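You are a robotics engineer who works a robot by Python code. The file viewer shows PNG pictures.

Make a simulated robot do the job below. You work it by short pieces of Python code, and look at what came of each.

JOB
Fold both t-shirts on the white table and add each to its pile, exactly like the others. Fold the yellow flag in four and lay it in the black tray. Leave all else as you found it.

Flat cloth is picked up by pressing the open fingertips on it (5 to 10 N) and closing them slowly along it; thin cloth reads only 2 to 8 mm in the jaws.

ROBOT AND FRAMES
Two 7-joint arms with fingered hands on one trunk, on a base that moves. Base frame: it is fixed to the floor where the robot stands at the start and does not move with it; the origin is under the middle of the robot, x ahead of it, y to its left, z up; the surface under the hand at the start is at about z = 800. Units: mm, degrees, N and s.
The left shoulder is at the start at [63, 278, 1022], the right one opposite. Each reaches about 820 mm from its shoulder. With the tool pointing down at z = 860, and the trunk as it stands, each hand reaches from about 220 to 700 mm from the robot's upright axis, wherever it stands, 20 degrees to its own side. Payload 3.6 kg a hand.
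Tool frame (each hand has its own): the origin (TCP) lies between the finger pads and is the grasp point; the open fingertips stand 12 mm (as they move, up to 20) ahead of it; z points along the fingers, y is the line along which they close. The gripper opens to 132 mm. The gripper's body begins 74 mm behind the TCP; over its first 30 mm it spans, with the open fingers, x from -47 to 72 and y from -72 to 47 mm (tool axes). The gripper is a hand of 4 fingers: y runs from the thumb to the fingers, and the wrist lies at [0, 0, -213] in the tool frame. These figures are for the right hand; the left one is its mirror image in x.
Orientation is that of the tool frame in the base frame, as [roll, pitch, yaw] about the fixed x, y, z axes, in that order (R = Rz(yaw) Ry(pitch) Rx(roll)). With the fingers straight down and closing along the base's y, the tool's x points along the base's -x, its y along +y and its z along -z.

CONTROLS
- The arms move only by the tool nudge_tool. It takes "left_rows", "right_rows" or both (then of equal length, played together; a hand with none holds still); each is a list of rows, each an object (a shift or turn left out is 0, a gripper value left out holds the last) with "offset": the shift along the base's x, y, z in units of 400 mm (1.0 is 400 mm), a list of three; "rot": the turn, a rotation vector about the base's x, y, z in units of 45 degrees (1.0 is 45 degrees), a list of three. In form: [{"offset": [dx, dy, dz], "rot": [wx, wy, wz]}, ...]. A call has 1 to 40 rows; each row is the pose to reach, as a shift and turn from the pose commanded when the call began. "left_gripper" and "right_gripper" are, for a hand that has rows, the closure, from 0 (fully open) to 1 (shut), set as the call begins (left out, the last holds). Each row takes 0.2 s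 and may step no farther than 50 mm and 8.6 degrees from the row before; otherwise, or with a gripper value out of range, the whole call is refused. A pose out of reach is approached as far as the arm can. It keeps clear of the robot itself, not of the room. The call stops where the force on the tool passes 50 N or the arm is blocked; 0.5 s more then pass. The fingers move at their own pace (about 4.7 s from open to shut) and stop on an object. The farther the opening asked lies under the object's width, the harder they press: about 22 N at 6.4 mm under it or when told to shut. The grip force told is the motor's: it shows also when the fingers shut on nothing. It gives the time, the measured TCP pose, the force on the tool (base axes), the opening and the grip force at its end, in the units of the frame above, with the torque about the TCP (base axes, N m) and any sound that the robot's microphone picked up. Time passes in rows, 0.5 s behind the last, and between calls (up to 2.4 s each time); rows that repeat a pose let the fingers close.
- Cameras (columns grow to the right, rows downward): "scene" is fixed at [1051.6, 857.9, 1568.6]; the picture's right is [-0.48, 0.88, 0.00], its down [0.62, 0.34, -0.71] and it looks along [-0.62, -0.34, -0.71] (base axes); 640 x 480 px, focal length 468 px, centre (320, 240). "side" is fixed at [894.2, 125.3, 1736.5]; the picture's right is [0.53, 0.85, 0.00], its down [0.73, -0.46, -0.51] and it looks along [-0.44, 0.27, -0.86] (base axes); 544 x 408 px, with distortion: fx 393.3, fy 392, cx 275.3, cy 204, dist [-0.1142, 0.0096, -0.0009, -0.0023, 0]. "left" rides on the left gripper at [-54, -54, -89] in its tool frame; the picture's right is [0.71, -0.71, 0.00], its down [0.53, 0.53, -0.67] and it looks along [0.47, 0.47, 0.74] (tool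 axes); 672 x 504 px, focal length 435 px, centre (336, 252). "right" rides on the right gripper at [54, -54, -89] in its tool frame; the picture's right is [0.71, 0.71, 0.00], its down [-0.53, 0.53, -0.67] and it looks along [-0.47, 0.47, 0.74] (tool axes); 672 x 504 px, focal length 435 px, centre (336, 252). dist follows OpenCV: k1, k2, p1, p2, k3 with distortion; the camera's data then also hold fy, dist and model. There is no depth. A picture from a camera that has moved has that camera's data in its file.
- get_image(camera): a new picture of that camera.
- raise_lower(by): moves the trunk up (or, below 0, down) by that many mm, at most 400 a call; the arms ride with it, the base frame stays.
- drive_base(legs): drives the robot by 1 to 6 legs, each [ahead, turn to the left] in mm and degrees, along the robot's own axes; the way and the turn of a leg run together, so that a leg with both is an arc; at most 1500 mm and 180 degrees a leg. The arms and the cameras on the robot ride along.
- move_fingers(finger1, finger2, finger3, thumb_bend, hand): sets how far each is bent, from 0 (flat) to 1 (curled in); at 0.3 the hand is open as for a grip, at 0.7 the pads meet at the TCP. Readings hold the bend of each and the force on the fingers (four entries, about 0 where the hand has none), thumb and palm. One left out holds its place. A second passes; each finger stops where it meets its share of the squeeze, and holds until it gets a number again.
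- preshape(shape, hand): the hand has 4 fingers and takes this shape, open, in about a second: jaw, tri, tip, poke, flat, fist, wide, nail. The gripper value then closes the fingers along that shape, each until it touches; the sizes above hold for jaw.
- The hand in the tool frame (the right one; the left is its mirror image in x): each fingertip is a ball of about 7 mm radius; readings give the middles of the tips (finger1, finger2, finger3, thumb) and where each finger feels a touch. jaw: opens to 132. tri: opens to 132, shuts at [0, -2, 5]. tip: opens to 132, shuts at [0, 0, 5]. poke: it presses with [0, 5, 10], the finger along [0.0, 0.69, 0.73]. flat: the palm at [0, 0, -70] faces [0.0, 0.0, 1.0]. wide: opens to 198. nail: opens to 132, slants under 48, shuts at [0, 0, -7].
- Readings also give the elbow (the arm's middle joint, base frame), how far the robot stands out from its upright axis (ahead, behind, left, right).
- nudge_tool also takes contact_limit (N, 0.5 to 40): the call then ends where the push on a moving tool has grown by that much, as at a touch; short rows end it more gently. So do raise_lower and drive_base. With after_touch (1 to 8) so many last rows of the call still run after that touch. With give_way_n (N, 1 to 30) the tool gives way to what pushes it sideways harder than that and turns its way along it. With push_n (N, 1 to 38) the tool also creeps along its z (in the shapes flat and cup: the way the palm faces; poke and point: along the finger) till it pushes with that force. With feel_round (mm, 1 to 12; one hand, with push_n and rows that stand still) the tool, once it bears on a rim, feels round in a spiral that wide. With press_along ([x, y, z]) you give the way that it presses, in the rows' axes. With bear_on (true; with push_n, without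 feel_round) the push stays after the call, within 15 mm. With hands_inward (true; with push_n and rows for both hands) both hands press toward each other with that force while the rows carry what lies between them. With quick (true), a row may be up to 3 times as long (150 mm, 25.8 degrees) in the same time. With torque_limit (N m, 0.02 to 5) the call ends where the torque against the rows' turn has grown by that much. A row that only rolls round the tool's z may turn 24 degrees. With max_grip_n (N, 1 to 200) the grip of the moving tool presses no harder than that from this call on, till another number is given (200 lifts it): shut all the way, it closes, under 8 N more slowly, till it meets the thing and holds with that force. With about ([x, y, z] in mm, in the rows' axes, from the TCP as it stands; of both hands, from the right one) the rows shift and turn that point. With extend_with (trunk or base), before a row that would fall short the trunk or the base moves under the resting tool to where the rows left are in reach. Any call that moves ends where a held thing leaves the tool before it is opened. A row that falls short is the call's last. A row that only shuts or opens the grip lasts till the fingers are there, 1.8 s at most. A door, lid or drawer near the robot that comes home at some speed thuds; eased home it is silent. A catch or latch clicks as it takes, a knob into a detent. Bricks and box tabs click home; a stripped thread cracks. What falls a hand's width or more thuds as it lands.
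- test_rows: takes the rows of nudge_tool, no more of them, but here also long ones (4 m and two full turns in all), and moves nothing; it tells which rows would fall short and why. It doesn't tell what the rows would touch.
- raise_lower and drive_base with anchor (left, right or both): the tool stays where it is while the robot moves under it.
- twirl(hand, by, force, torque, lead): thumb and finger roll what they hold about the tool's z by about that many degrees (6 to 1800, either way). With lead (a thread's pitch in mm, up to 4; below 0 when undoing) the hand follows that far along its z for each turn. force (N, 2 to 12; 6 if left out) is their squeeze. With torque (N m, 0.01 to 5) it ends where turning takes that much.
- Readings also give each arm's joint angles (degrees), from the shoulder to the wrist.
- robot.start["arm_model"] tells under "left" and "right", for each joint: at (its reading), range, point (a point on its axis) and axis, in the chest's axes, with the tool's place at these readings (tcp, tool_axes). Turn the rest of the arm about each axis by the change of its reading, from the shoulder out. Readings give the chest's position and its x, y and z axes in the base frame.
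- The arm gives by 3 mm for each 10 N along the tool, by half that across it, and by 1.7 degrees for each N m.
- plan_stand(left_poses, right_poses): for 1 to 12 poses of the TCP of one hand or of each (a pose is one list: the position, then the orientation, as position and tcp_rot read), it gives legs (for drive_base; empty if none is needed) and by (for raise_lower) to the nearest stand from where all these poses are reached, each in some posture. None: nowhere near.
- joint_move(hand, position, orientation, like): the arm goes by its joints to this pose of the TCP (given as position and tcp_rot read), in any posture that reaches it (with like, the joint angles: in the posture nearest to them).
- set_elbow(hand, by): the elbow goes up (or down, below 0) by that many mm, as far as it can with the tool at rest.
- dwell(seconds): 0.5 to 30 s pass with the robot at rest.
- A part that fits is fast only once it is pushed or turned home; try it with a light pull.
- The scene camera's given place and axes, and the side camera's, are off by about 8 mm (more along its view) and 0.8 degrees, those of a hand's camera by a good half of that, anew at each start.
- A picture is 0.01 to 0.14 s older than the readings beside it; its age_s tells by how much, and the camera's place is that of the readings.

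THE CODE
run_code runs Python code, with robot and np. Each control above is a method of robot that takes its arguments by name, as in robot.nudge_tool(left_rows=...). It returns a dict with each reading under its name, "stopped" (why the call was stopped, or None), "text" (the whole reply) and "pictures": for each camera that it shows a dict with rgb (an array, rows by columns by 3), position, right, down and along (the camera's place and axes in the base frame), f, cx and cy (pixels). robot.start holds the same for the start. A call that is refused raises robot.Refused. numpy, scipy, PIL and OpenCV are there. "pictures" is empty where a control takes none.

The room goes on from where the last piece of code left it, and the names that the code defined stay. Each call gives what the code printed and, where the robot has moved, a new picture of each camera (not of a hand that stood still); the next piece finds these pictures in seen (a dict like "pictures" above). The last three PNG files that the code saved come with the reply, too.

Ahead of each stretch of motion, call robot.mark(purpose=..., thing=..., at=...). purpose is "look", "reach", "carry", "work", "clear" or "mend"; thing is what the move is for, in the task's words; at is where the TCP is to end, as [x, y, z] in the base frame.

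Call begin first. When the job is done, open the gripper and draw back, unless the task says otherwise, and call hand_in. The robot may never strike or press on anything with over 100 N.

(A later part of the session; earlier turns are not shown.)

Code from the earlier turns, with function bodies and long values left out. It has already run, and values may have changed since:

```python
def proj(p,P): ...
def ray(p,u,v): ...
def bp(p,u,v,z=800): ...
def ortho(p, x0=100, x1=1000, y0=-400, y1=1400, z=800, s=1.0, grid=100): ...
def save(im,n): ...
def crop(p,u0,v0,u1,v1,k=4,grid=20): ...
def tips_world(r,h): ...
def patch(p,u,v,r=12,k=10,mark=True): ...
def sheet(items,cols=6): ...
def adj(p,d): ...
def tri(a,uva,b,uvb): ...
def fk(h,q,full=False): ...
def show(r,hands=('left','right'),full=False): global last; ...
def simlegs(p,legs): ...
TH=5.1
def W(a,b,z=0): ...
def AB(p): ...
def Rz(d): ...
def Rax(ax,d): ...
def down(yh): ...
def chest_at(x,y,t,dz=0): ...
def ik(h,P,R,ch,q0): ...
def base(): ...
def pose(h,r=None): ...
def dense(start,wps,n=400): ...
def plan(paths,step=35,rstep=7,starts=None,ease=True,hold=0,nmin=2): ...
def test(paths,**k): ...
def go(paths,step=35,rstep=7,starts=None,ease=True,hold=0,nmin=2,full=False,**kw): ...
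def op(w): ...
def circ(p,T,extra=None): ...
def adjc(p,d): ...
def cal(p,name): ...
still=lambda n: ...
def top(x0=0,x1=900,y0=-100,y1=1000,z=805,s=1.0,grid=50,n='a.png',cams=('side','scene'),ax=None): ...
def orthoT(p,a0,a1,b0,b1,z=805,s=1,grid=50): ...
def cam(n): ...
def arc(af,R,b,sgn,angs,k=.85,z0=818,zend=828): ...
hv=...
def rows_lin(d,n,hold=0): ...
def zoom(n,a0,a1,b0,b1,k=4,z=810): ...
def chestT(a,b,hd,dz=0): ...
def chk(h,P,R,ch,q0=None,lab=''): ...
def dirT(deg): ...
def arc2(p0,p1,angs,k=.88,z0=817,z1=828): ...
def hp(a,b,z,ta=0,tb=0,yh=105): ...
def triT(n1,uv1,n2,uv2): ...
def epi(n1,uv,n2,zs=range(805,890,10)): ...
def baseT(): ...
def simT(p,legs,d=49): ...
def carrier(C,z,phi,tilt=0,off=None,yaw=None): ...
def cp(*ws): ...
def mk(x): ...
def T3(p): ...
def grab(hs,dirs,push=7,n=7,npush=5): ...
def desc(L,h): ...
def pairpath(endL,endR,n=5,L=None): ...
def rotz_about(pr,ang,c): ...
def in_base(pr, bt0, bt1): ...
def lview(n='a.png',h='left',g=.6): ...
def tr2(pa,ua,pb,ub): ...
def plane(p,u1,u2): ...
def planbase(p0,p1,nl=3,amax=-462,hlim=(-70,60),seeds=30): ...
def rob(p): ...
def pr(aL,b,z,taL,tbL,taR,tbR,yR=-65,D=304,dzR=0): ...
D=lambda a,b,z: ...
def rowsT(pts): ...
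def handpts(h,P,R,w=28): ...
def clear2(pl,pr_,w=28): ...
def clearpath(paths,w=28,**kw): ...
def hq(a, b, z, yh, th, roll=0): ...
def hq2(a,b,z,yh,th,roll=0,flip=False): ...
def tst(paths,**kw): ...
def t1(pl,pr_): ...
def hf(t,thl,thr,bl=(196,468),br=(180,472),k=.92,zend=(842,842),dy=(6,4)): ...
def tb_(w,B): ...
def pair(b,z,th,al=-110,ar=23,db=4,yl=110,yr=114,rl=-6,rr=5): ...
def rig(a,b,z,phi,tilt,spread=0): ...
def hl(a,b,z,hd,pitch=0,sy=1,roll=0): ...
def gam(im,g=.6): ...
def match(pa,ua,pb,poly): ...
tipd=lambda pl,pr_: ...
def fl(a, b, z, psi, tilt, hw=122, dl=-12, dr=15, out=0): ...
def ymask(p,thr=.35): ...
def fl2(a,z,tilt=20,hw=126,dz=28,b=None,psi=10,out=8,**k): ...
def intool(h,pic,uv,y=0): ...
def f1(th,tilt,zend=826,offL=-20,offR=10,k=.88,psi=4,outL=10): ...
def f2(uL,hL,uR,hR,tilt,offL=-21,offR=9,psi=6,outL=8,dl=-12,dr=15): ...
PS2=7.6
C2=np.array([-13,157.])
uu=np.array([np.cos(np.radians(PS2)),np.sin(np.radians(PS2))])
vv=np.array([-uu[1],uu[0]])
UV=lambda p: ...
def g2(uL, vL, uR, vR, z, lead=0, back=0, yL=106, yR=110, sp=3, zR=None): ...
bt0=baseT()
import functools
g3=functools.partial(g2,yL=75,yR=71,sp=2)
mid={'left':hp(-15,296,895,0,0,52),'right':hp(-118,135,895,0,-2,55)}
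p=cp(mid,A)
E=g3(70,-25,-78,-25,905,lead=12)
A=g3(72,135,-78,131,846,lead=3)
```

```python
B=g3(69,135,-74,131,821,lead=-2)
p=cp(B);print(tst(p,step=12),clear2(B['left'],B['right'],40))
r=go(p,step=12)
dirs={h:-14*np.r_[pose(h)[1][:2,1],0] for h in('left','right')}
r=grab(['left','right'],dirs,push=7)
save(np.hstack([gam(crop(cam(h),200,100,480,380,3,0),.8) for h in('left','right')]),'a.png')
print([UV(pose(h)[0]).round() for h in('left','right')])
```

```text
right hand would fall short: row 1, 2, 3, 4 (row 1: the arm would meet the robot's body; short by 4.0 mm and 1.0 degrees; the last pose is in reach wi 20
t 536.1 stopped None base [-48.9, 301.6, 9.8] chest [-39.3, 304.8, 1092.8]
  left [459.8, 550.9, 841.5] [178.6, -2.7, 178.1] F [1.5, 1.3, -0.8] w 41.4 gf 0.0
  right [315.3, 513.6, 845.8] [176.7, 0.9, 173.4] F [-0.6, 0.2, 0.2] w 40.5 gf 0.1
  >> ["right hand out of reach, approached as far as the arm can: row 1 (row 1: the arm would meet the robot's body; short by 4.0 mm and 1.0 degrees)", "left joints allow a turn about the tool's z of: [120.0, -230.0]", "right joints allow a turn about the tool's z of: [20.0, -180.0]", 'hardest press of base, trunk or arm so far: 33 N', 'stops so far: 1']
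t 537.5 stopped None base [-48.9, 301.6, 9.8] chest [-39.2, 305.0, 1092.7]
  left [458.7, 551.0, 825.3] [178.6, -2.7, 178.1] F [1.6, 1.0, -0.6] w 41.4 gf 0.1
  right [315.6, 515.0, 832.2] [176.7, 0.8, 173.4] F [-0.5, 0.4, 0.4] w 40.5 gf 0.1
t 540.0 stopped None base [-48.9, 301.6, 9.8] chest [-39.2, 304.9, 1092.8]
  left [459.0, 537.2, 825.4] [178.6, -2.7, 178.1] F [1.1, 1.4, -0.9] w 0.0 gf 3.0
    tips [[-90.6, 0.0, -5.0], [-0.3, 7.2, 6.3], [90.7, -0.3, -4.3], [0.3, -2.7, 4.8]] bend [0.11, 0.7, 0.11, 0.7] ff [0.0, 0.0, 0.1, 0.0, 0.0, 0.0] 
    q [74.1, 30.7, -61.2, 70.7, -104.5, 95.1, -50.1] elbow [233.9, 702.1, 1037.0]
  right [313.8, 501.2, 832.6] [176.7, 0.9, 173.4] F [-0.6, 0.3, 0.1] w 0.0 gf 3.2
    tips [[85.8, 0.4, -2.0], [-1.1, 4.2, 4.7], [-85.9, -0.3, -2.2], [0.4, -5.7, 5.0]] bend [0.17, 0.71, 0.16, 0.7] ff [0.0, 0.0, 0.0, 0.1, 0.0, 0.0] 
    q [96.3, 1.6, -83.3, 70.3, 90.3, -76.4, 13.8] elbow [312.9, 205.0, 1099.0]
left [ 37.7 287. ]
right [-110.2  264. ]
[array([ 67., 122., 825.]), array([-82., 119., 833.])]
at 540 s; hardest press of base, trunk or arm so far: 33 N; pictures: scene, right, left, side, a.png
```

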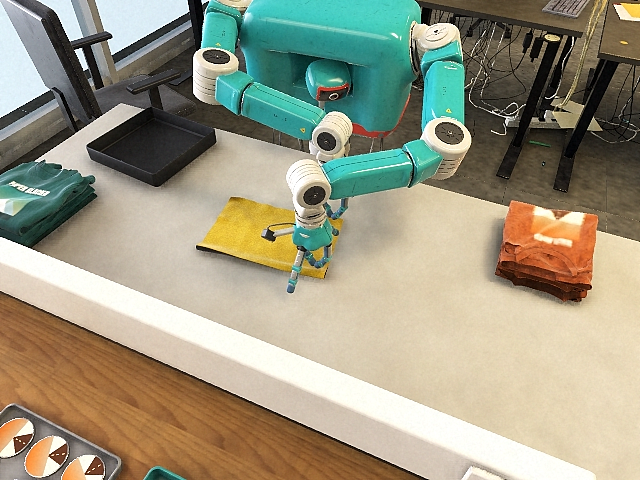

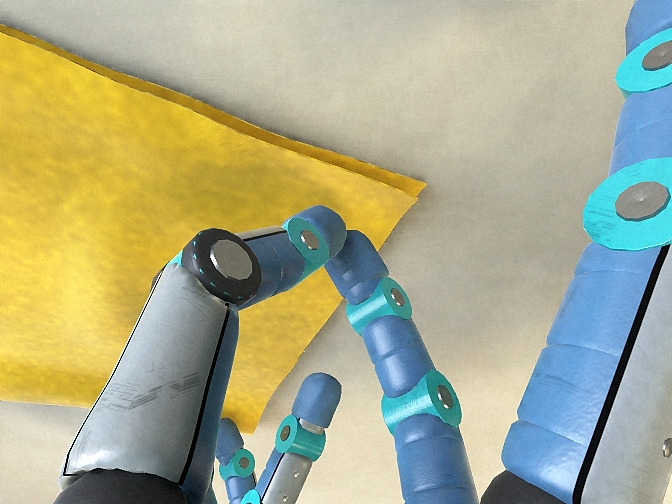

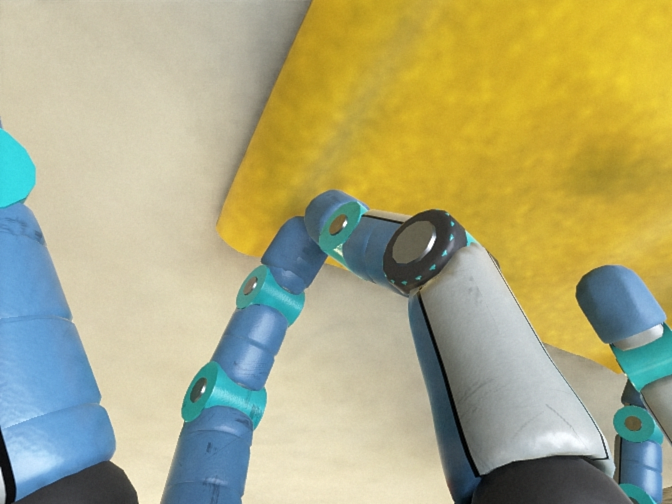

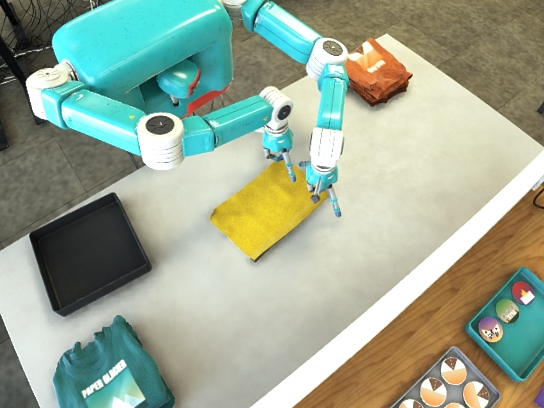

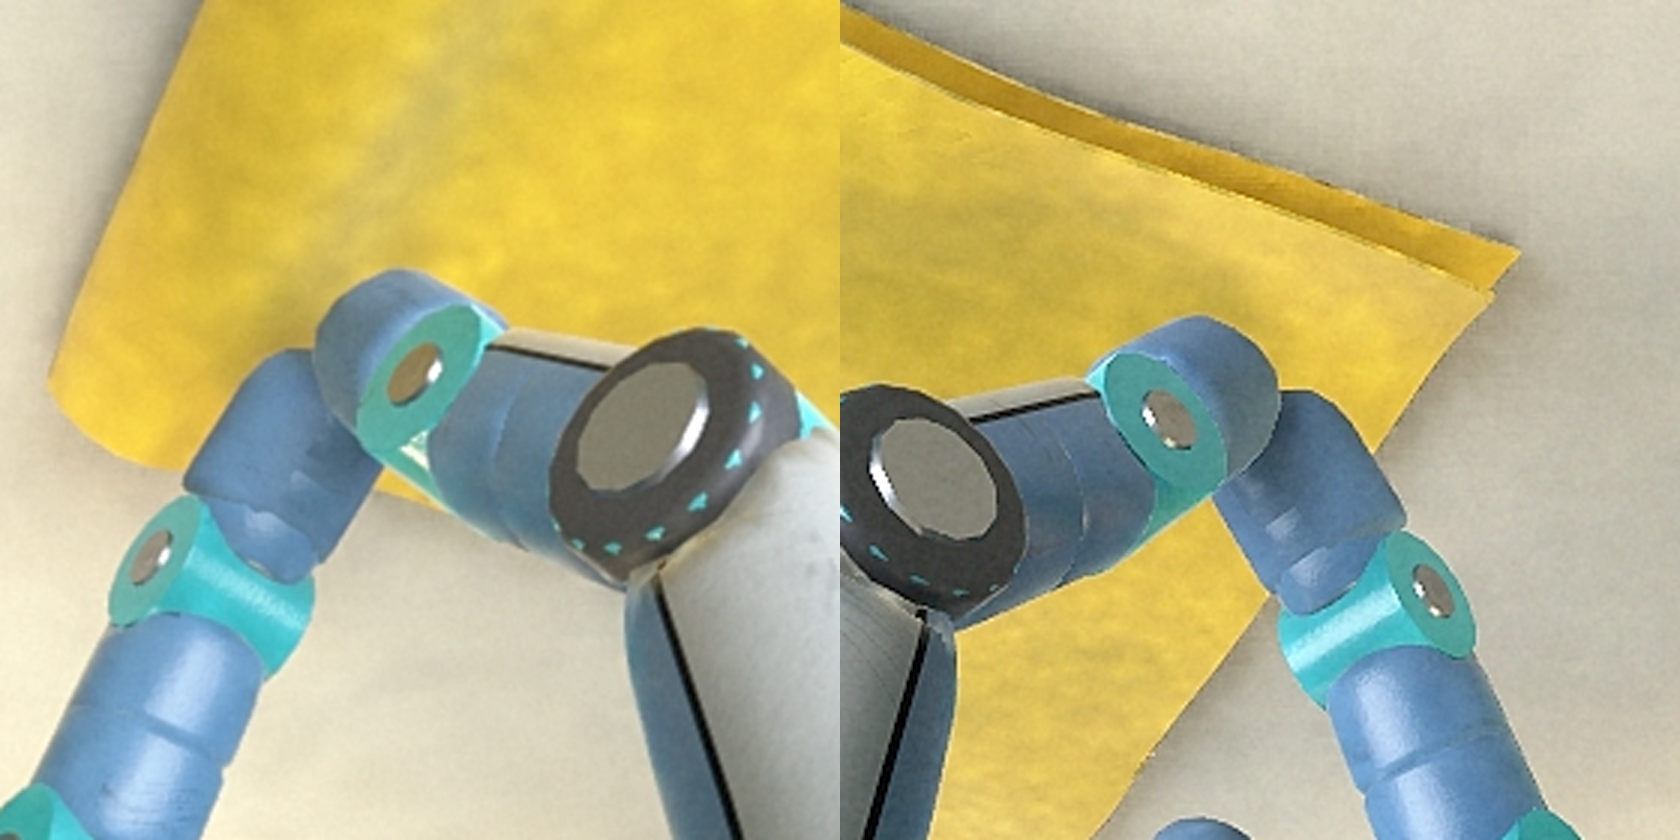

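```python
def gos(p,**k):
    t=tst(p,**{a:k[a] for a in('step','rstep') if a in k})
    if t!='OK': raise RuntimeError(t)
    r=go(p,**k)
    if r['stopped'] or 'out of reach' in r['text']: raise RuntimeError(r['text'])
    return r
def g4(z,leadL=-2,leadR=3,uL=69,vL=135,uR=-74,vR=131):
    return {'left':g3(uL,vL,uR,vR,z,lead=leadL)['left'],'right':g3(uL,vL,uR,vR,z,lead=leadR)['right']}
for lr in(1,2,3): print(lr,tst(cp(g4(834,0,lr),g4(812,0,lr)),step=8))
print(clear2(*g4(820,0,3).values(),40))
```

```text
1 right hand would fall short: row 2, 3, 4, 5, 6 (row 2: the arm would meet the robot's body; short by 4.0 mm and 0.0 degrees; the last pose is in reach
2 right hand would fall short: row 5, 6 (row 5: the arm would meet the robot's body; short by 9.0 mm and 0.0 degrees; the last pose is in reach with the
3 OK
20
at 540 s; hardest press of base, trunk or arm so far: 33 N; pictures: scene, side
```

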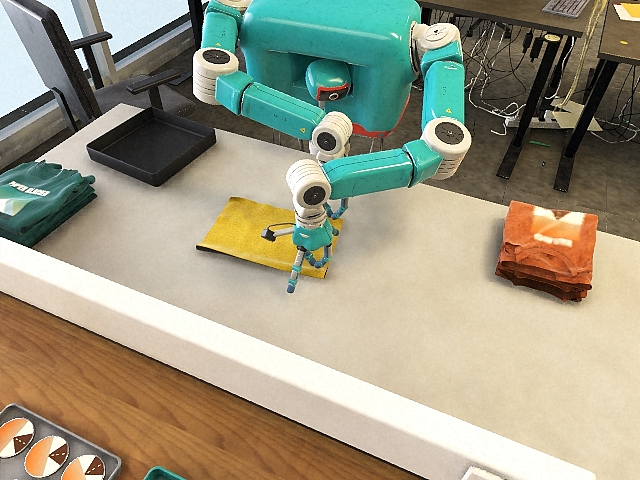

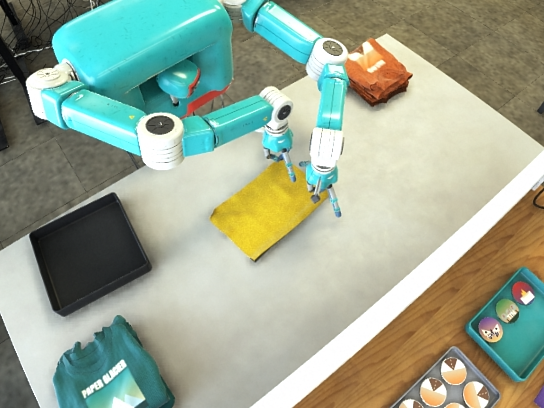

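```python
def g5(z,leadR,uR,vR,backR=0,yR=71,uL=72,backL=0):
    return {'left':g2(uL,135,uR,vR,z,lead=-1,back=backL,yL=75,yR=yR,sp=2)['left'],'right':g2(uL,135,uR,vR,z,lead=leadR,back=backR,yL=75,yR=yR,sp=2)['right']}
for uR in(-74,-68,-62):
  for bk in(0,-2,-4):
    out=[]
    for lr in(-1,0,1,2):
        e=g5(812,lr,uR,129,bk,backL=bk);out.append(tst(cp(g5(834,lr,uR,129,bk,backL=bk),e),step=8)=='OK')
    print(uR,bk,out,clear2(e['left'],e['right'],40))
```

```text
-74 0 [False, False, False, True] 21
-74 -2 [False, False, False, False] 21
-74 -4 [False, False, False, False] 21
-68 0 [False, False, False, False] 16
-68 -2 [False, False, False, False] 16
-68 -4 [False, False, False, False] 16
-62 0 [False, False, False, False] 11
-62 -2 [False, False, False, False] 10
-62 -4 [False, False, False, False] 11
at 540 s; hardest press of base, trunk or arm so far: 33 N; pictures: scene, side
```

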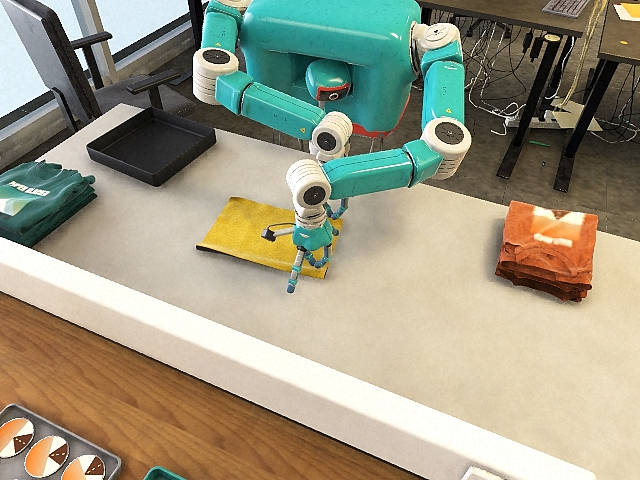

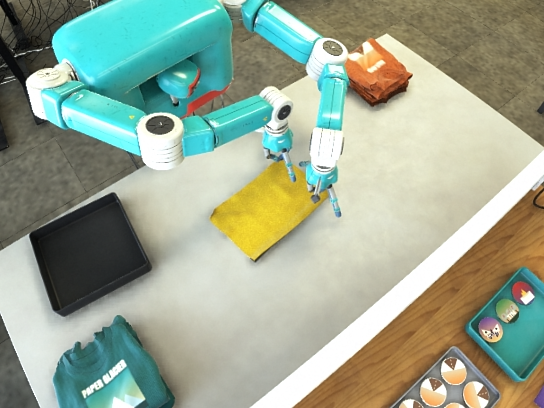

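```python
for uR in(-74,-78):
  for bk in(0,2,4):
    out=[]
    for lr in(-1,0,1,2):
        e=g5(812,lr,uR,129,bk,uL=69);out.append(tst(cp(g5(834,lr,uR,129,bk,uL=69),e),step=8)=='OK')
    print(uR,bk,out,clear2(e['left'],e['right'],40))
```

```text
-74 0 [False, False, False, True] 19
-74 2 [False, False, False, True] 19
-74 4 [False, False, True, True] 20
-78 0 [False, False, False, True] 22
-78 2 [False, False, True, True] 23
-78 4 [False, False, True, True] 24
at 540 s; hardest press of base, trunk or arm so far: 33 N; pictures: scene, side
```

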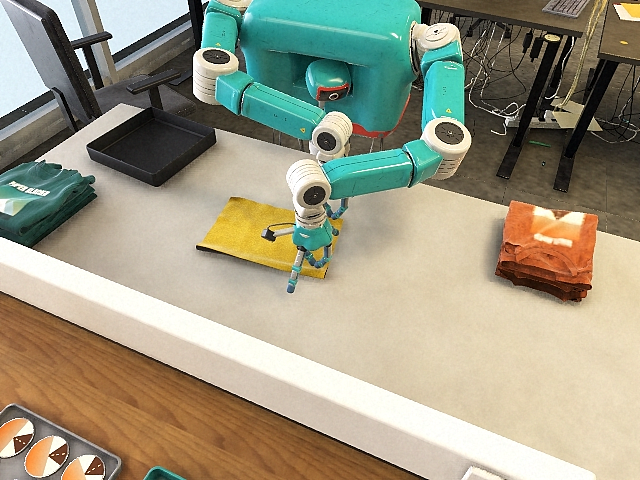

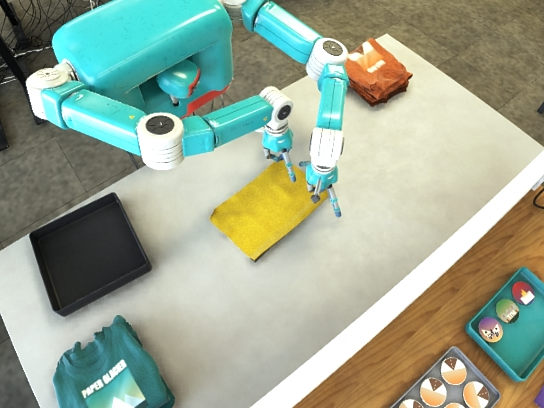

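```python
robot.mark(purpose='mend',thing='yellow flag',at=g5(816,1,-76,125)['right'][0].tolist())
E=lambda z:g5(z,1,-76,125,0,yR=75,uL=69)
print(tst(cp(E(834),E(812)),step=8),clear2(*E(812).values(),40))
r=gos(cp(E(834)),step=4,nmin=7,left_gripper=op(40),right_gripper=op(40))
print(last['left_grip_width'],last['right_grip_width'])
if min(last['left_grip_width'],last['right_grip_width'])<37: raise RuntimeError('not open')
r=gos(cp(E(820)),step=10)
for h in('left','right'): print(h,[UV(t).round().tolist() for t in tips_world(last,h)])
hv('b.png',806,r_=60,s=5)
dirs={h:-12*np.r_[pose(h)[1][:2,1],0] for h in('left','right')}
r=grab(['left','right'],dirs,push=8)
save(np.hstack([gam(crop(cam(h),200,100,480,380,3,0),.8) for h in('left','right')]),'a.png')
print([UV(pose(h)[0]).round() for h in('left','right')])
```

```text
OK 23
t 541.9 stopped None base [-48.9, 301.6, 9.8] chest [-39.3, 304.9, 1092.8]
  left [457.6, 549.9, 834.0] [-178.7, -1.5, 177.6] F [1.4, 1.2, -0.7] w 39.3 gf 0.1
  right [318.8, 508.2, 834.2] [178.4, 1.5, 177.9] F [-0.7, 0.0, 0.4] w 39.6 gf 0.1
  >> ["left joints allow a turn about the tool's z of: [120.0, -230.0]", "right joints allow a turn about the tool's z of: [160.0, -170.0]", 'hardest press of base, trunk or arm so far: 33 N', 'stops so far: 1']
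39.3 39.6
t 542.8 stopped None base [-48.9, 301.6, 9.8] chest [-39.2, 304.9, 1092.8]
  left [457.8, 550.1, 819.7] [-178.5, -2.0, 177.6] F [1.4, 1.4, -0.6] w 39.3 gf 0.1
  right [318.8, 508.2, 819.5] [178.5, 1.4, 177.8] F [-0.5, 0.3, 0.4] w 39.6 gf 0.1
  >> ["left joints allow a turn about the tool's z of: [120.0, -240.0]", "right joints allow a turn about the tool's z of: [160.0, -40.0]", 'hardest press of base, trunk or arm so far: 33 N', 'stops so far: 1']
left [[162.0, 110.0, 825.0], [75.0, 161.0, 814.0], [-23.0, 161.0, 833.0], [62.0, 110.0, 816.0]]
right [[-169.0, 149.0, 826.0], [-69.0, 150.0, 814.0], [16.0, 99.0, 830.0], [-83.0, 99.0, 815.0]]
t 544.3 stopped None base [-48.9, 301.6, 9.8] chest [-40.4, 304.3, 1092.9]
  left [457.3, 549.5, 813.9] [-178.5, -1.6, 177.6] F [1.4, 2.4, 7.6] w 41.7 gf 0.1
  right [318.4, 507.8, 815.3] [179.3, 1.8, 177.3] F [-1.0, -1.1, 8.0] w 39.9 gf 0.1
t 546.8 stopped None base [-48.9, 301.6, 9.8] chest [-40.6, 304.3, 1092.9]
  left [457.0, 537.2, 815.9] [-178.5, -1.4, 177.5] F [0.8, 2.6, 10.3] w 0.0 gf 22.4
    tips [[-88.9, -0.2, -4.2], [0.1, 7.5, 6.4], [89.8, -1.1, -3.7], [0.0, -6.4, 5.9]] bend [0.13, 0.7, 0.13, 0.7] ff [0.0, 0.0, 0.1, 0.0, 0.1, 0.0] 
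    q [71.9, 32.1, -60.4, 72.5, -104.2, 92.0, -51.1] elbow [228.1, 712.1, 1029.0]
  right [318.0, 496.4, 815.7] [178.7, 1.9, 177.3] F [-0.6, -0.3, 7.7] w 1.5 gf 22.2
    tips [[87.3, 0.4, -1.5], [0.1, 9.2, 5.0], [-85.7, 1.1, -0.6], [-0.5, -4.6, 3.4]] bend [0.15, 0.69, 0.17, 0.71] ff [0.0, 0.0, 0.0, 0.0, 0.0, 0.1] 
    q [91.8, -0.4, -80.7, 67.7, 84.7, -80.4, 8.5] elbow [308.8, 206.0, 1074.9]
left [ 35.7 287.2]
right [-106.4  258.9]
[array([ 65., 123., 816.]), array([-79., 113., 816.])]
at 547 s; hardest press of base, trunk or arm so far: 33 N; pictures: scene, right, left, side, b.png, a.png
```

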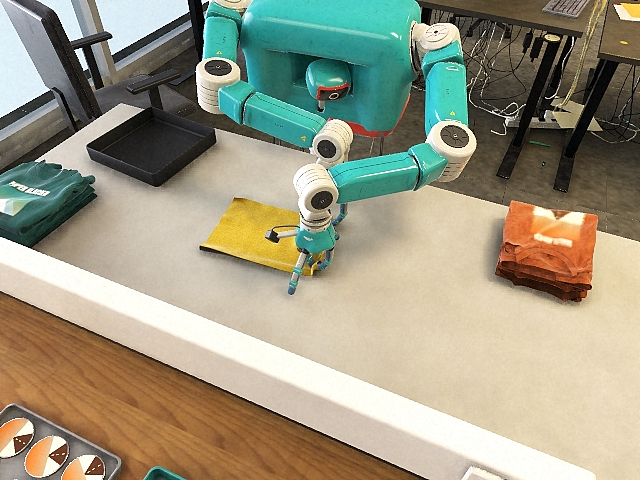

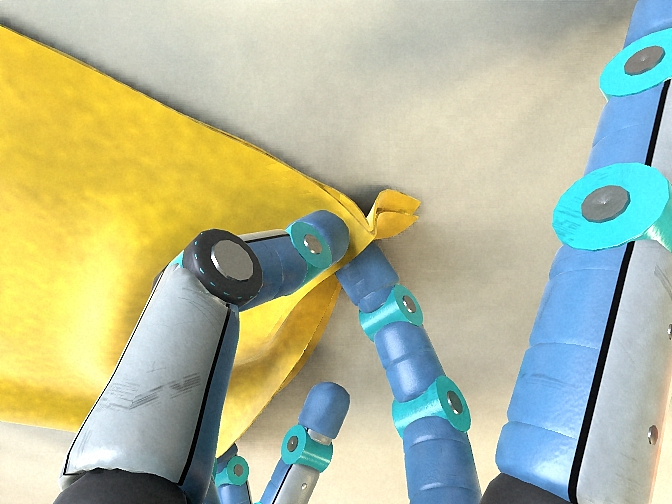

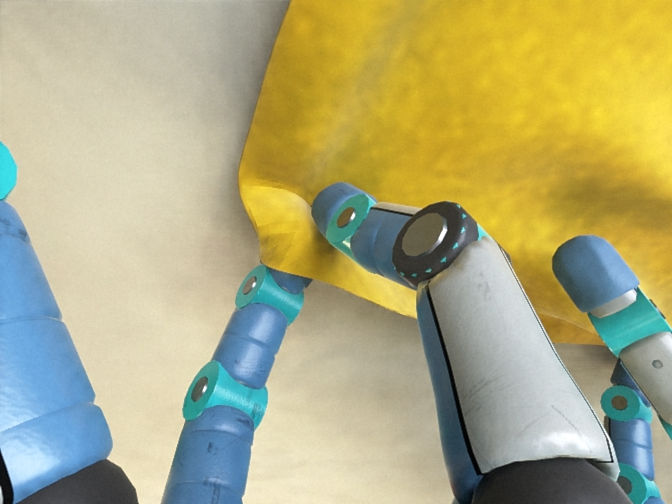

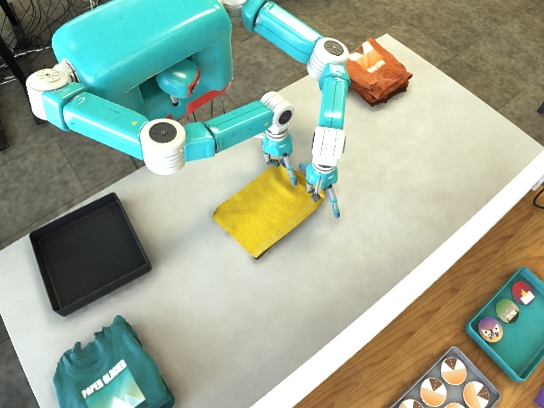

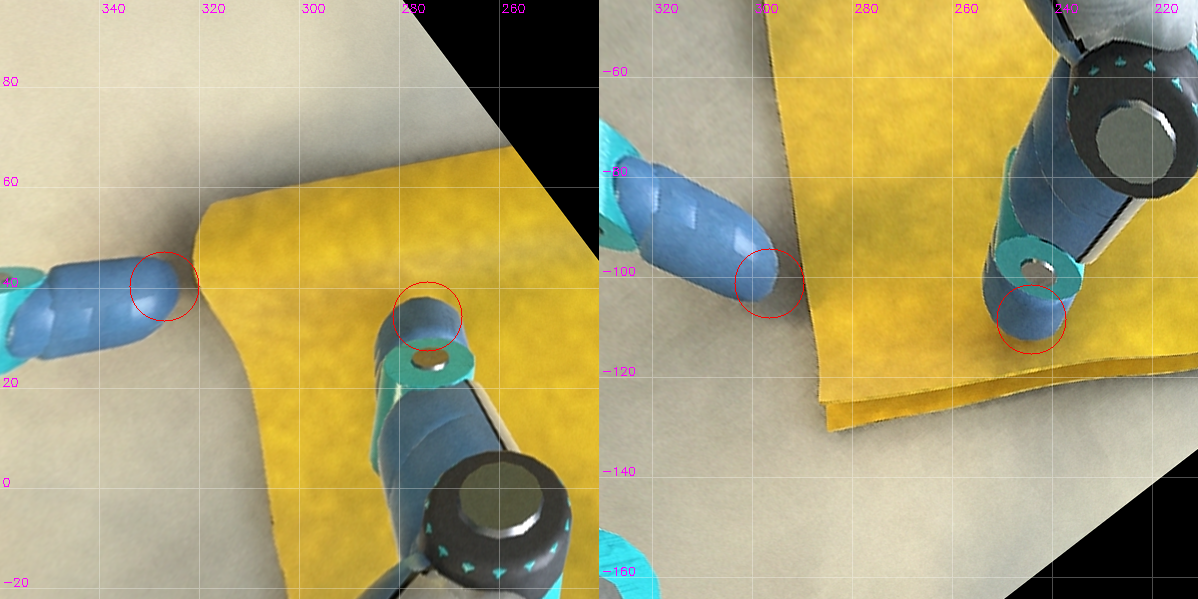

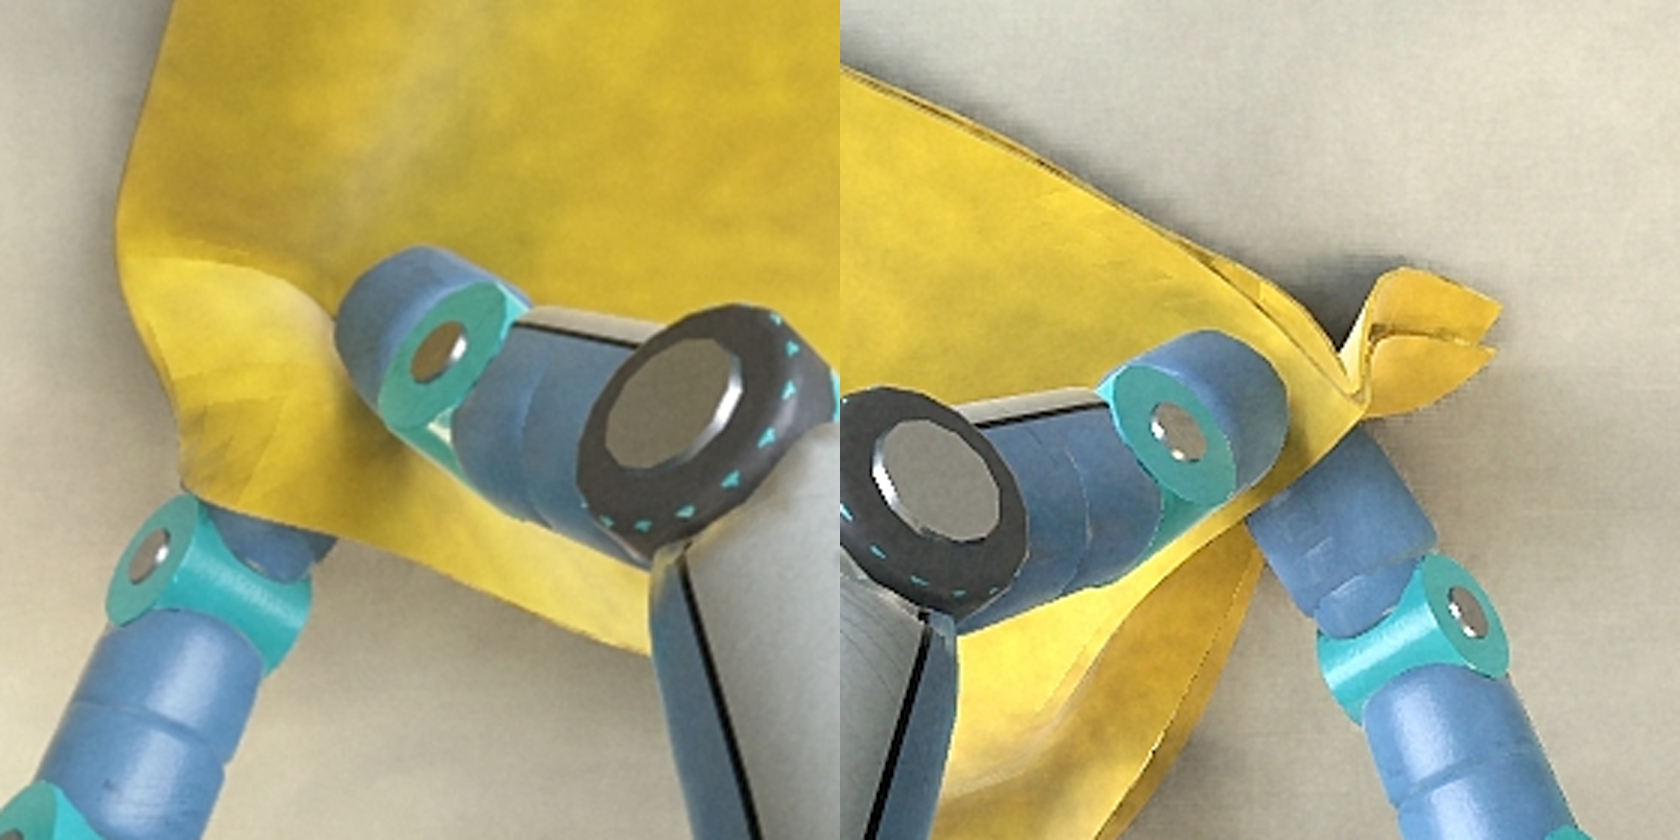

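```python
sc=cam('scene');sd=cam('side')
def orthoUV(p,u0,u1,v0,v1,z=807,s=2,grid=20):
    q=dict(p);Rm=Rz(-TH-PS2);q['position']=Rm@(np.array(p['position'])-W(C2[0],C2[1],0))
    for k in('right','down','along'): q[k]=Rm@np.array(p[k])
    return ortho(q,u0,u1,v0,v1,z,s,grid)
save(np.hstack([orthoUV(q,-140,130,-180,180) for q in(sc,sd)]),'a.png')
def g6(vL,hL,vR,hR,lead,uL=66,uR=-78,back=0,yL=75,yR=75):
    return g2(uL,vL,uR,vR,806+hL,zR=806+hR,lead=lead,back=back,yL=yL,yR=yR,sp=2)
ws=[g6(111,36,101,34,2),g6(68,74,60,68,5,67,-77),g6(12,102,10,92,8,67,-76)]
robot.mark(purpose='work',thing='yellow flag',at=g6(-100,18,-92,18,20)['right'][0].tolist())
r=gos(cp(*ws),step=20,full=True)
sc=cam('scene');sd=cam('side')
save(np.hstack([crop(sc,180,170,360,300,4),crop(sd,190,150,370,280,4)]),'b.png')
bt0=baseT()
for T in(-16,-20,-24):
    bt1=simT(bt0,[[0,T]])
    for E_,nm in((g6(-100,18,-92,18,20,69,-74),'end'),(g6(-150,14,-150,14,12,69,-74),'rel'),(ws[-1],'apex'),(g6(-125,9,-125,9,0,69,-74),'regrip')):
        print(T,nm,t1(in_base(E_['left'],bt1,bt0),in_base(E_['right'],bt1,bt0)),end=' | ')
    print()
```

```text
t 549.0 stopped None base [-48.9, 301.6, 9.8] chest [-39.3, 304.6, 1094.1]
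  left [482.5, 429.9, 901.2] [172.7, -4.1, 178.2] F [1.5, 1.2, -0.6] w 0.0 gf 22.1
    tips [[-74.2, -0.5, 4.1], [0.1, 7.5, 6.4], [76.4, -0.5, 4.6], [0.0, -6.4, 5.9]] bend [0.28, 0.7, 0.27, 0.7] ff [0.0, 0.0, 0.0, 0.0, 0.0, 0.0] 
    q [90.7, 11.5, -63.5, 47.8, -102.3, 102.3, -49.4] elbow [266.1, 578.1, 1097.1]
  right [344.2, 396.1, 894.2] [171.8, -0.4, 177.7] F [-0.3, 0.2, 0.1] w 1.2 gf 22.0
    tips [[79.6, 0.3, 1.9], [0.1, 9.2, 5.0], [-74.6, 0.4, 3.8], [-0.5, -4.6, 3.4]] bend [0.21, 0.69, 0.28, 0.71] ff [0.1, 0.1, 0.0, 0.0, 0.0, 0.0] 
    q [90.0, 25.8, -73.3, 97.1, 88.3, -81.2, 11.2] elbow [358.1, 77.2, 1110.1]
  >> ["left joints allow a turn about the tool's z of: [120.0, -230.0]", "right joints allow a turn about the tool's z of: [160.0, -180.0]", 'hardest press of base, trunk or arm so far: 33 N', 'stops so far: 1']
-16 end l:m is stretched14.0 | -16 rel l:e robot's body5.0 | -16 apex OK | -16 regrip OK | 
-20 end OK | -20 rel l:e robot's body10.0 | -20 apex OK | -20 regrip OK | 
-24 end OK | -24 rel OK | -24 apex OK | -24 regrip OK |
at 550 s; hardest press of base, trunk or arm so far: 33 N; pictures: scene, right, left, side, a.png, b.png
```

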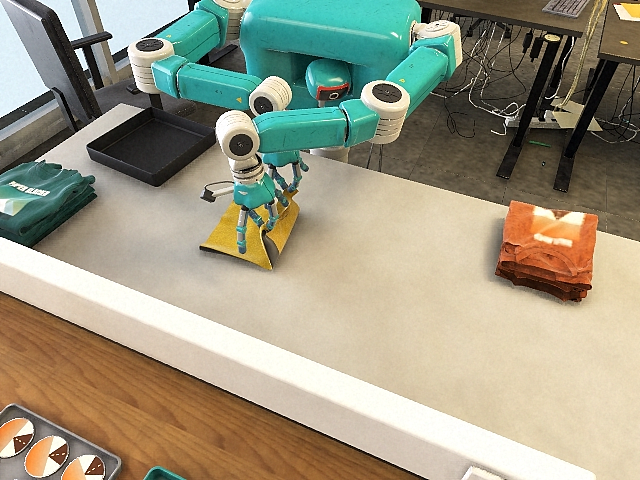

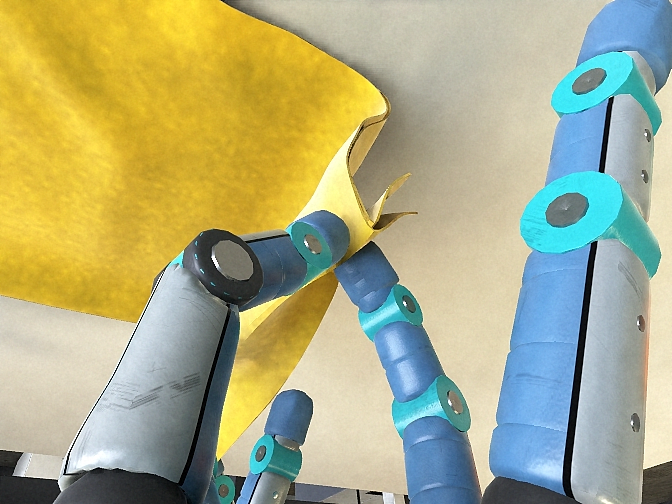

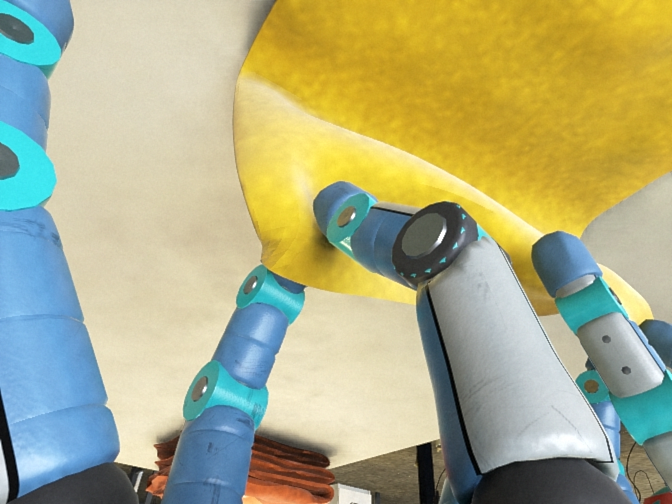

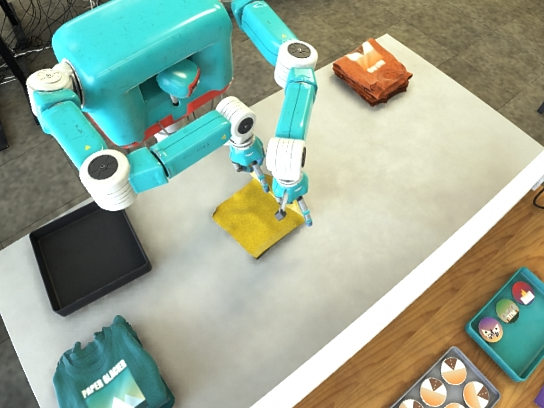

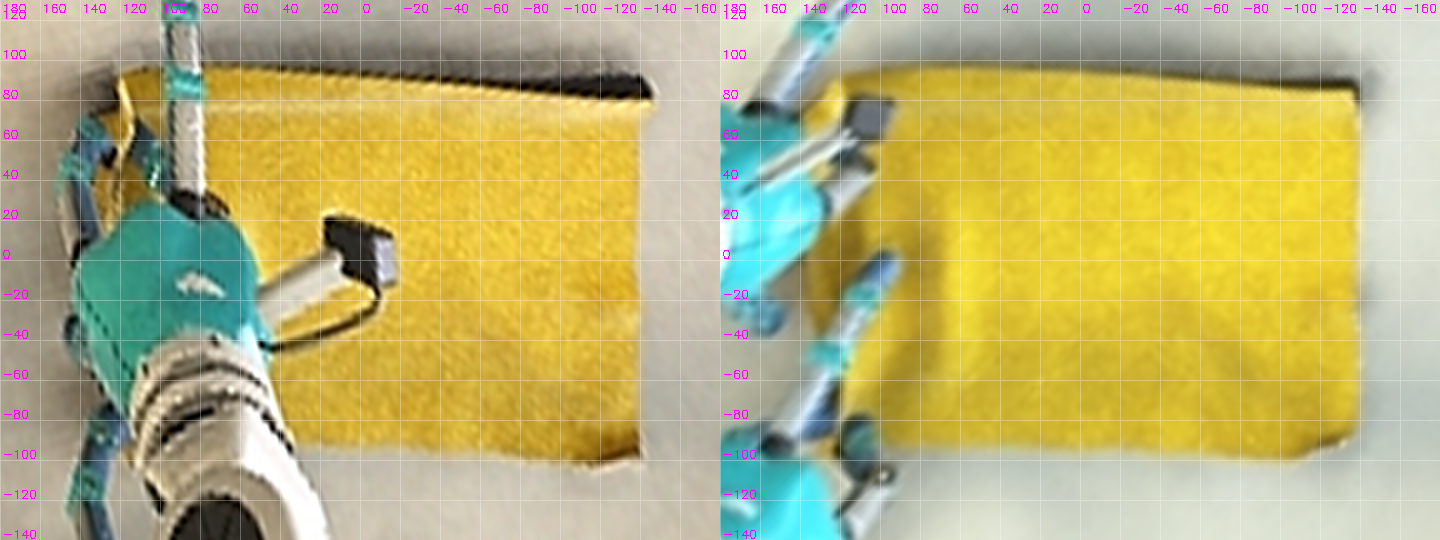

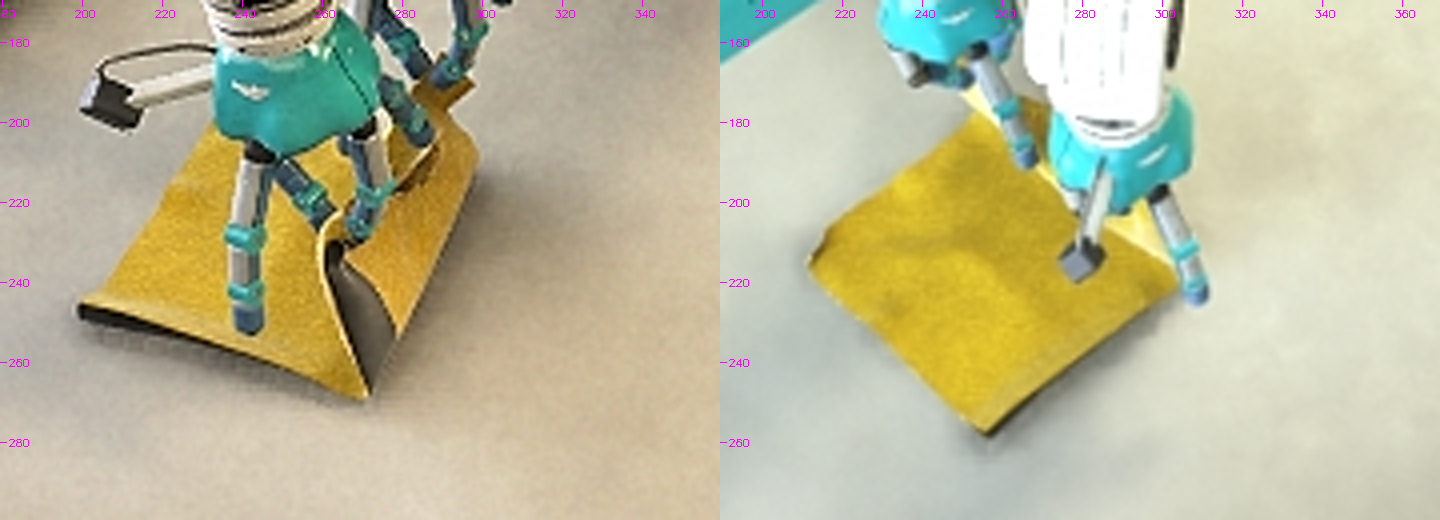

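```python
r=robot.drive_base(legs=[[0,-26]],anchor='both');show(r,full=True);print(baseT(),[l for l in r['text'].split('\n') if 'stop' in l or 'lean' in l])
print([UV(pose(h)[0]).round() for h in('left','right')])
sc=cam('scene');sd=cam('side')
save(np.hstack([orthoUV(q,-140,130,-180,180) for q in(sc,sd)]),'a.png')
```

```text
t 553.8 stopped None base [-50.1, 326.2, -9.1] chest [-40.7, 320.7, 1093.1]
  left [479.0, 429.4, 901.1] [172.8, -4.3, 177.9] F [0.6, 0.1, -0.5] w 0.0 gf 22.6
    tips [[-74.2, -0.5, 4.1], [0.1, 7.5, 6.4], [76.4, -0.5, 4.6], [0.0, -6.4, 5.9]] bend [0.28, 0.7, 0.27, 0.7] ff [0.0, 0.1, 0.1, 0.0, 0.0, 0.0] 
    q [77.1, 39.3, -57.4, 82.9, -98.5, 107.8, -27.1] elbow [346.9, 648.8, 1071.0]
  right [340.1, 396.4, 893.5] [171.6, -0.5, 177.7] F [-0.2, 0.2, 0.1] w 1.2 gf 22.1
    tips [[81.2, 0.0, 2.2], [0.1, 9.2, 5.0], [-74.6, 0.4, 3.8], [-0.5, -4.6, 3.4]] bend [0.2, 0.69, 0.28, 0.71] ff [0.0, 0.0, 0.1, 0.0, 0.1, 0.0] 
    q [94.8, 6.5, -72.2, 78.5, 89.7, -82.1, -6.6] elbow [265.8, 84.9, 1104.9]
[-488.2  122.1  -14.2] ['stops so far: 1']
[array([ 63.,  13., 901.]), array([-80.,  11., 894.])]
at 554 s; hardest press of base, trunk or arm so far: 33 N; pictures: scene, right, left, side, a.png
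```

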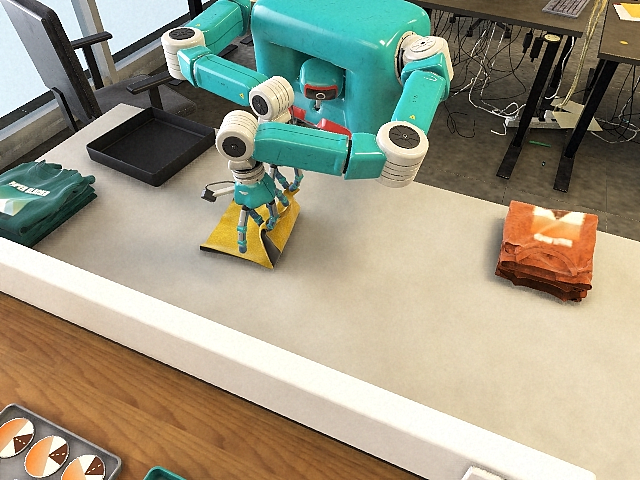

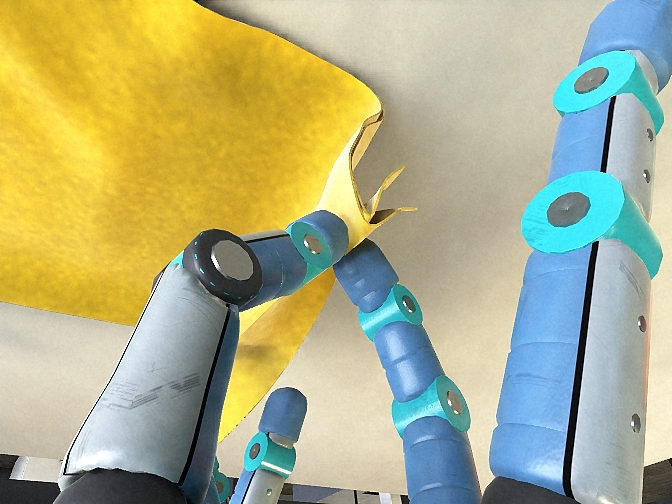

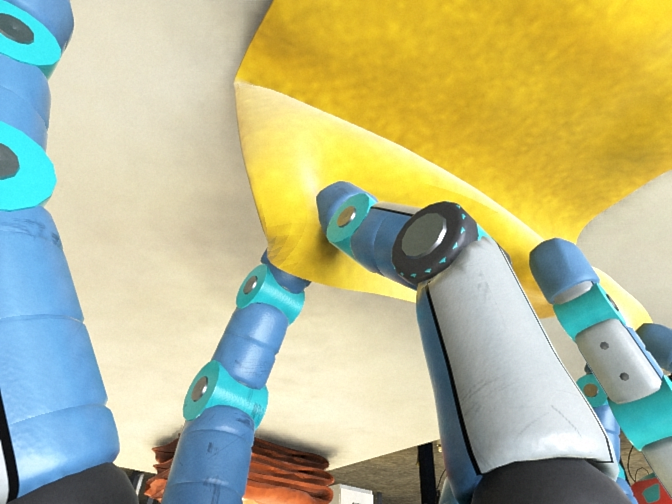

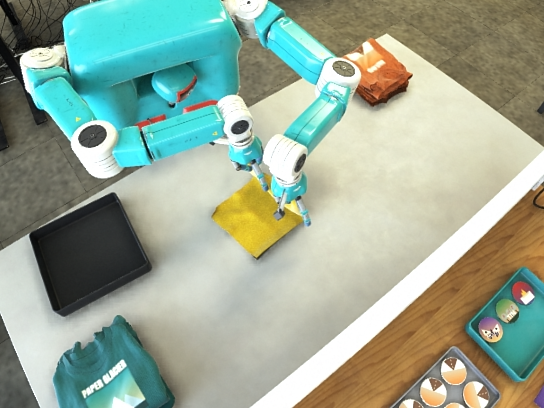

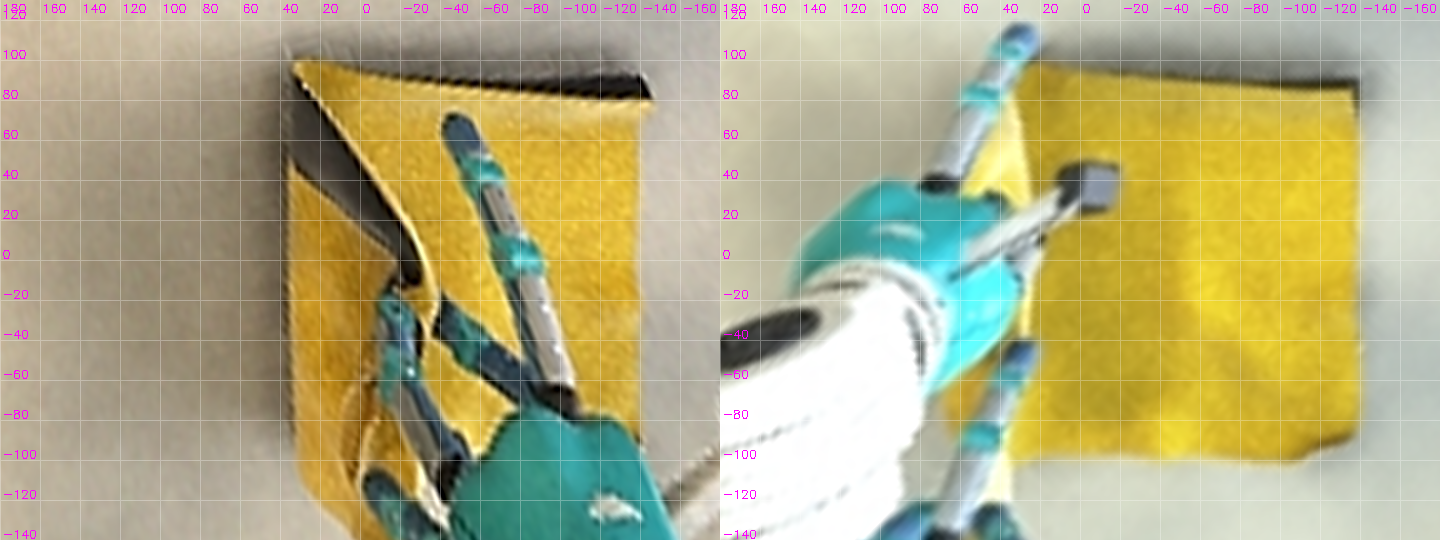

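```python
def g7(vL,hL,vR,hR,leadL,leadR,backL=0,backR=0,uL=65,uR=-77):
    return {'left':g6(vL,hL,vR,hR,leadL,uL,uR,backL)['left'],'right':g6(vL,hL,vR,hR,leadR,uL,uR,backR)['right']}
for lead,bk in((20,0),(20,3),(15,0),(15,3),(12,3),(20,6)):
    ws=[g7(-45,62,-42,57,lead*.7,14,bk*.6,bk*.6),g7(-100,19,-92,18,lead,20,bk,bk)]
    rel=[g7(-130,14,-130,12,lead*.6,12,bk,bk),g7(-155,14,-158,12,2,5,bk,bk)]
    print(lead,bk,tst(cp(*ws),step=15)[:90],'||',tst(cp(*ws,*rel),step=15)[:130],min(clearpath(cp(*ws,*rel),w=30,step=15)))
```

```text
20 0 OK || OK 12
20 3 OK || OK 12
15 0 OK || OK 15
15 3 OK || OK 15
12 3 OK || OK 16
20 6 OK || OK 12
at 555 s; hardest press of base, trunk or arm so far: 33 N; pictures: scene, side
```

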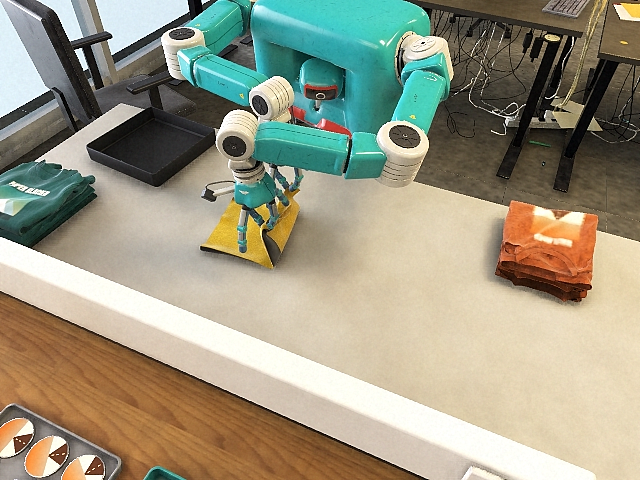

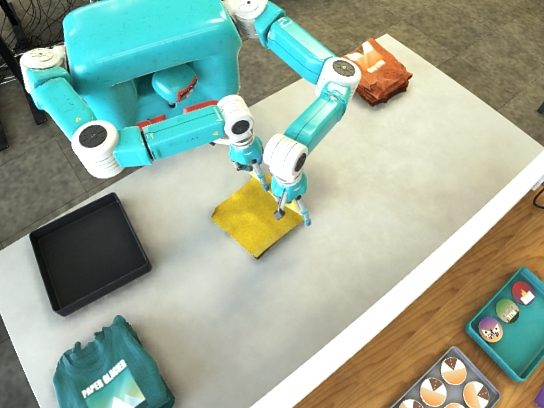

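```python
ws=[g7(-45,64,-44,58,13,14,1,1),g7(-101,22,-96,19,19,20,2,2)]
r=gos(cp(*ws),step=16,hold=1,full=True)
sc=cam('scene');sd=cam('side')
save(np.hstack([orthoUV(q,-140,130,-200,60,808,2.7) for q in(sc,sd)]),'a.png')
hv('b.png',808,r_=70,s=4.5)
print([UV(pose(h)[0]).round() for h in('left','right')])
```

```text
t 557.8 stopped None base [-50.1, 326.1, -9.1] chest [-40.6, 320.6, 1092.8]
  left [504.9, 319.9, 827.9] [161.6, -4.5, 178.5] F [1.1, 0.5, 0.1] w 0.0 gf 21.4
    tips [[-74.2, -0.5, 4.1], [0.1, 7.5, 6.4], [76.4, -0.5, 4.6], [0.0, -6.4, 5.9]] bend [0.28, 0.69, 0.27, 0.7] ff [0.0, 0.1, 0.0, 0.1, 0.1, 0.0] 
    q [89.1, 7.8, -78.6, 36.4, -97.6, 99.0, -37.9] elbow [328.1, 467.0, 1073.0]
  right [366.1, 292.7, 825.3] [159.9, -1.6, 177.5] F [-0.7, 0.3, 0.1] w 1.2 gf 22.0
    tips [[81.6, -0.4, 2.1], [0.1, 9.2, 5.0], [-74.6, 0.4, 3.8], [-0.5, -4.6, 3.4]] bend [0.2, 0.69, 0.28, 0.71] ff [0.0, 0.0, 0.0, 0.0, 0.1, 0.1] 
    q [77.4, 26.2, -72.3, 92.7, 85.1, -69.6, -17.0] elbow [250.1, -45.1, 1041.0]
  >> ["left joints allow a turn about the tool's z of: [130.0, -210.0]", "right joints allow a turn about the tool's z of: [190.0, -150.0]", 'hardest press of base, trunk or arm so far: 33 N', 'stops so far: 1']
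[array([  64., -100.,  828.]), array([-77., -96., 825.])]
at 559 s; hardest press of base, trunk or arm so far: 33 N; pictures: scene, right, left, side, a.png, b.png
```

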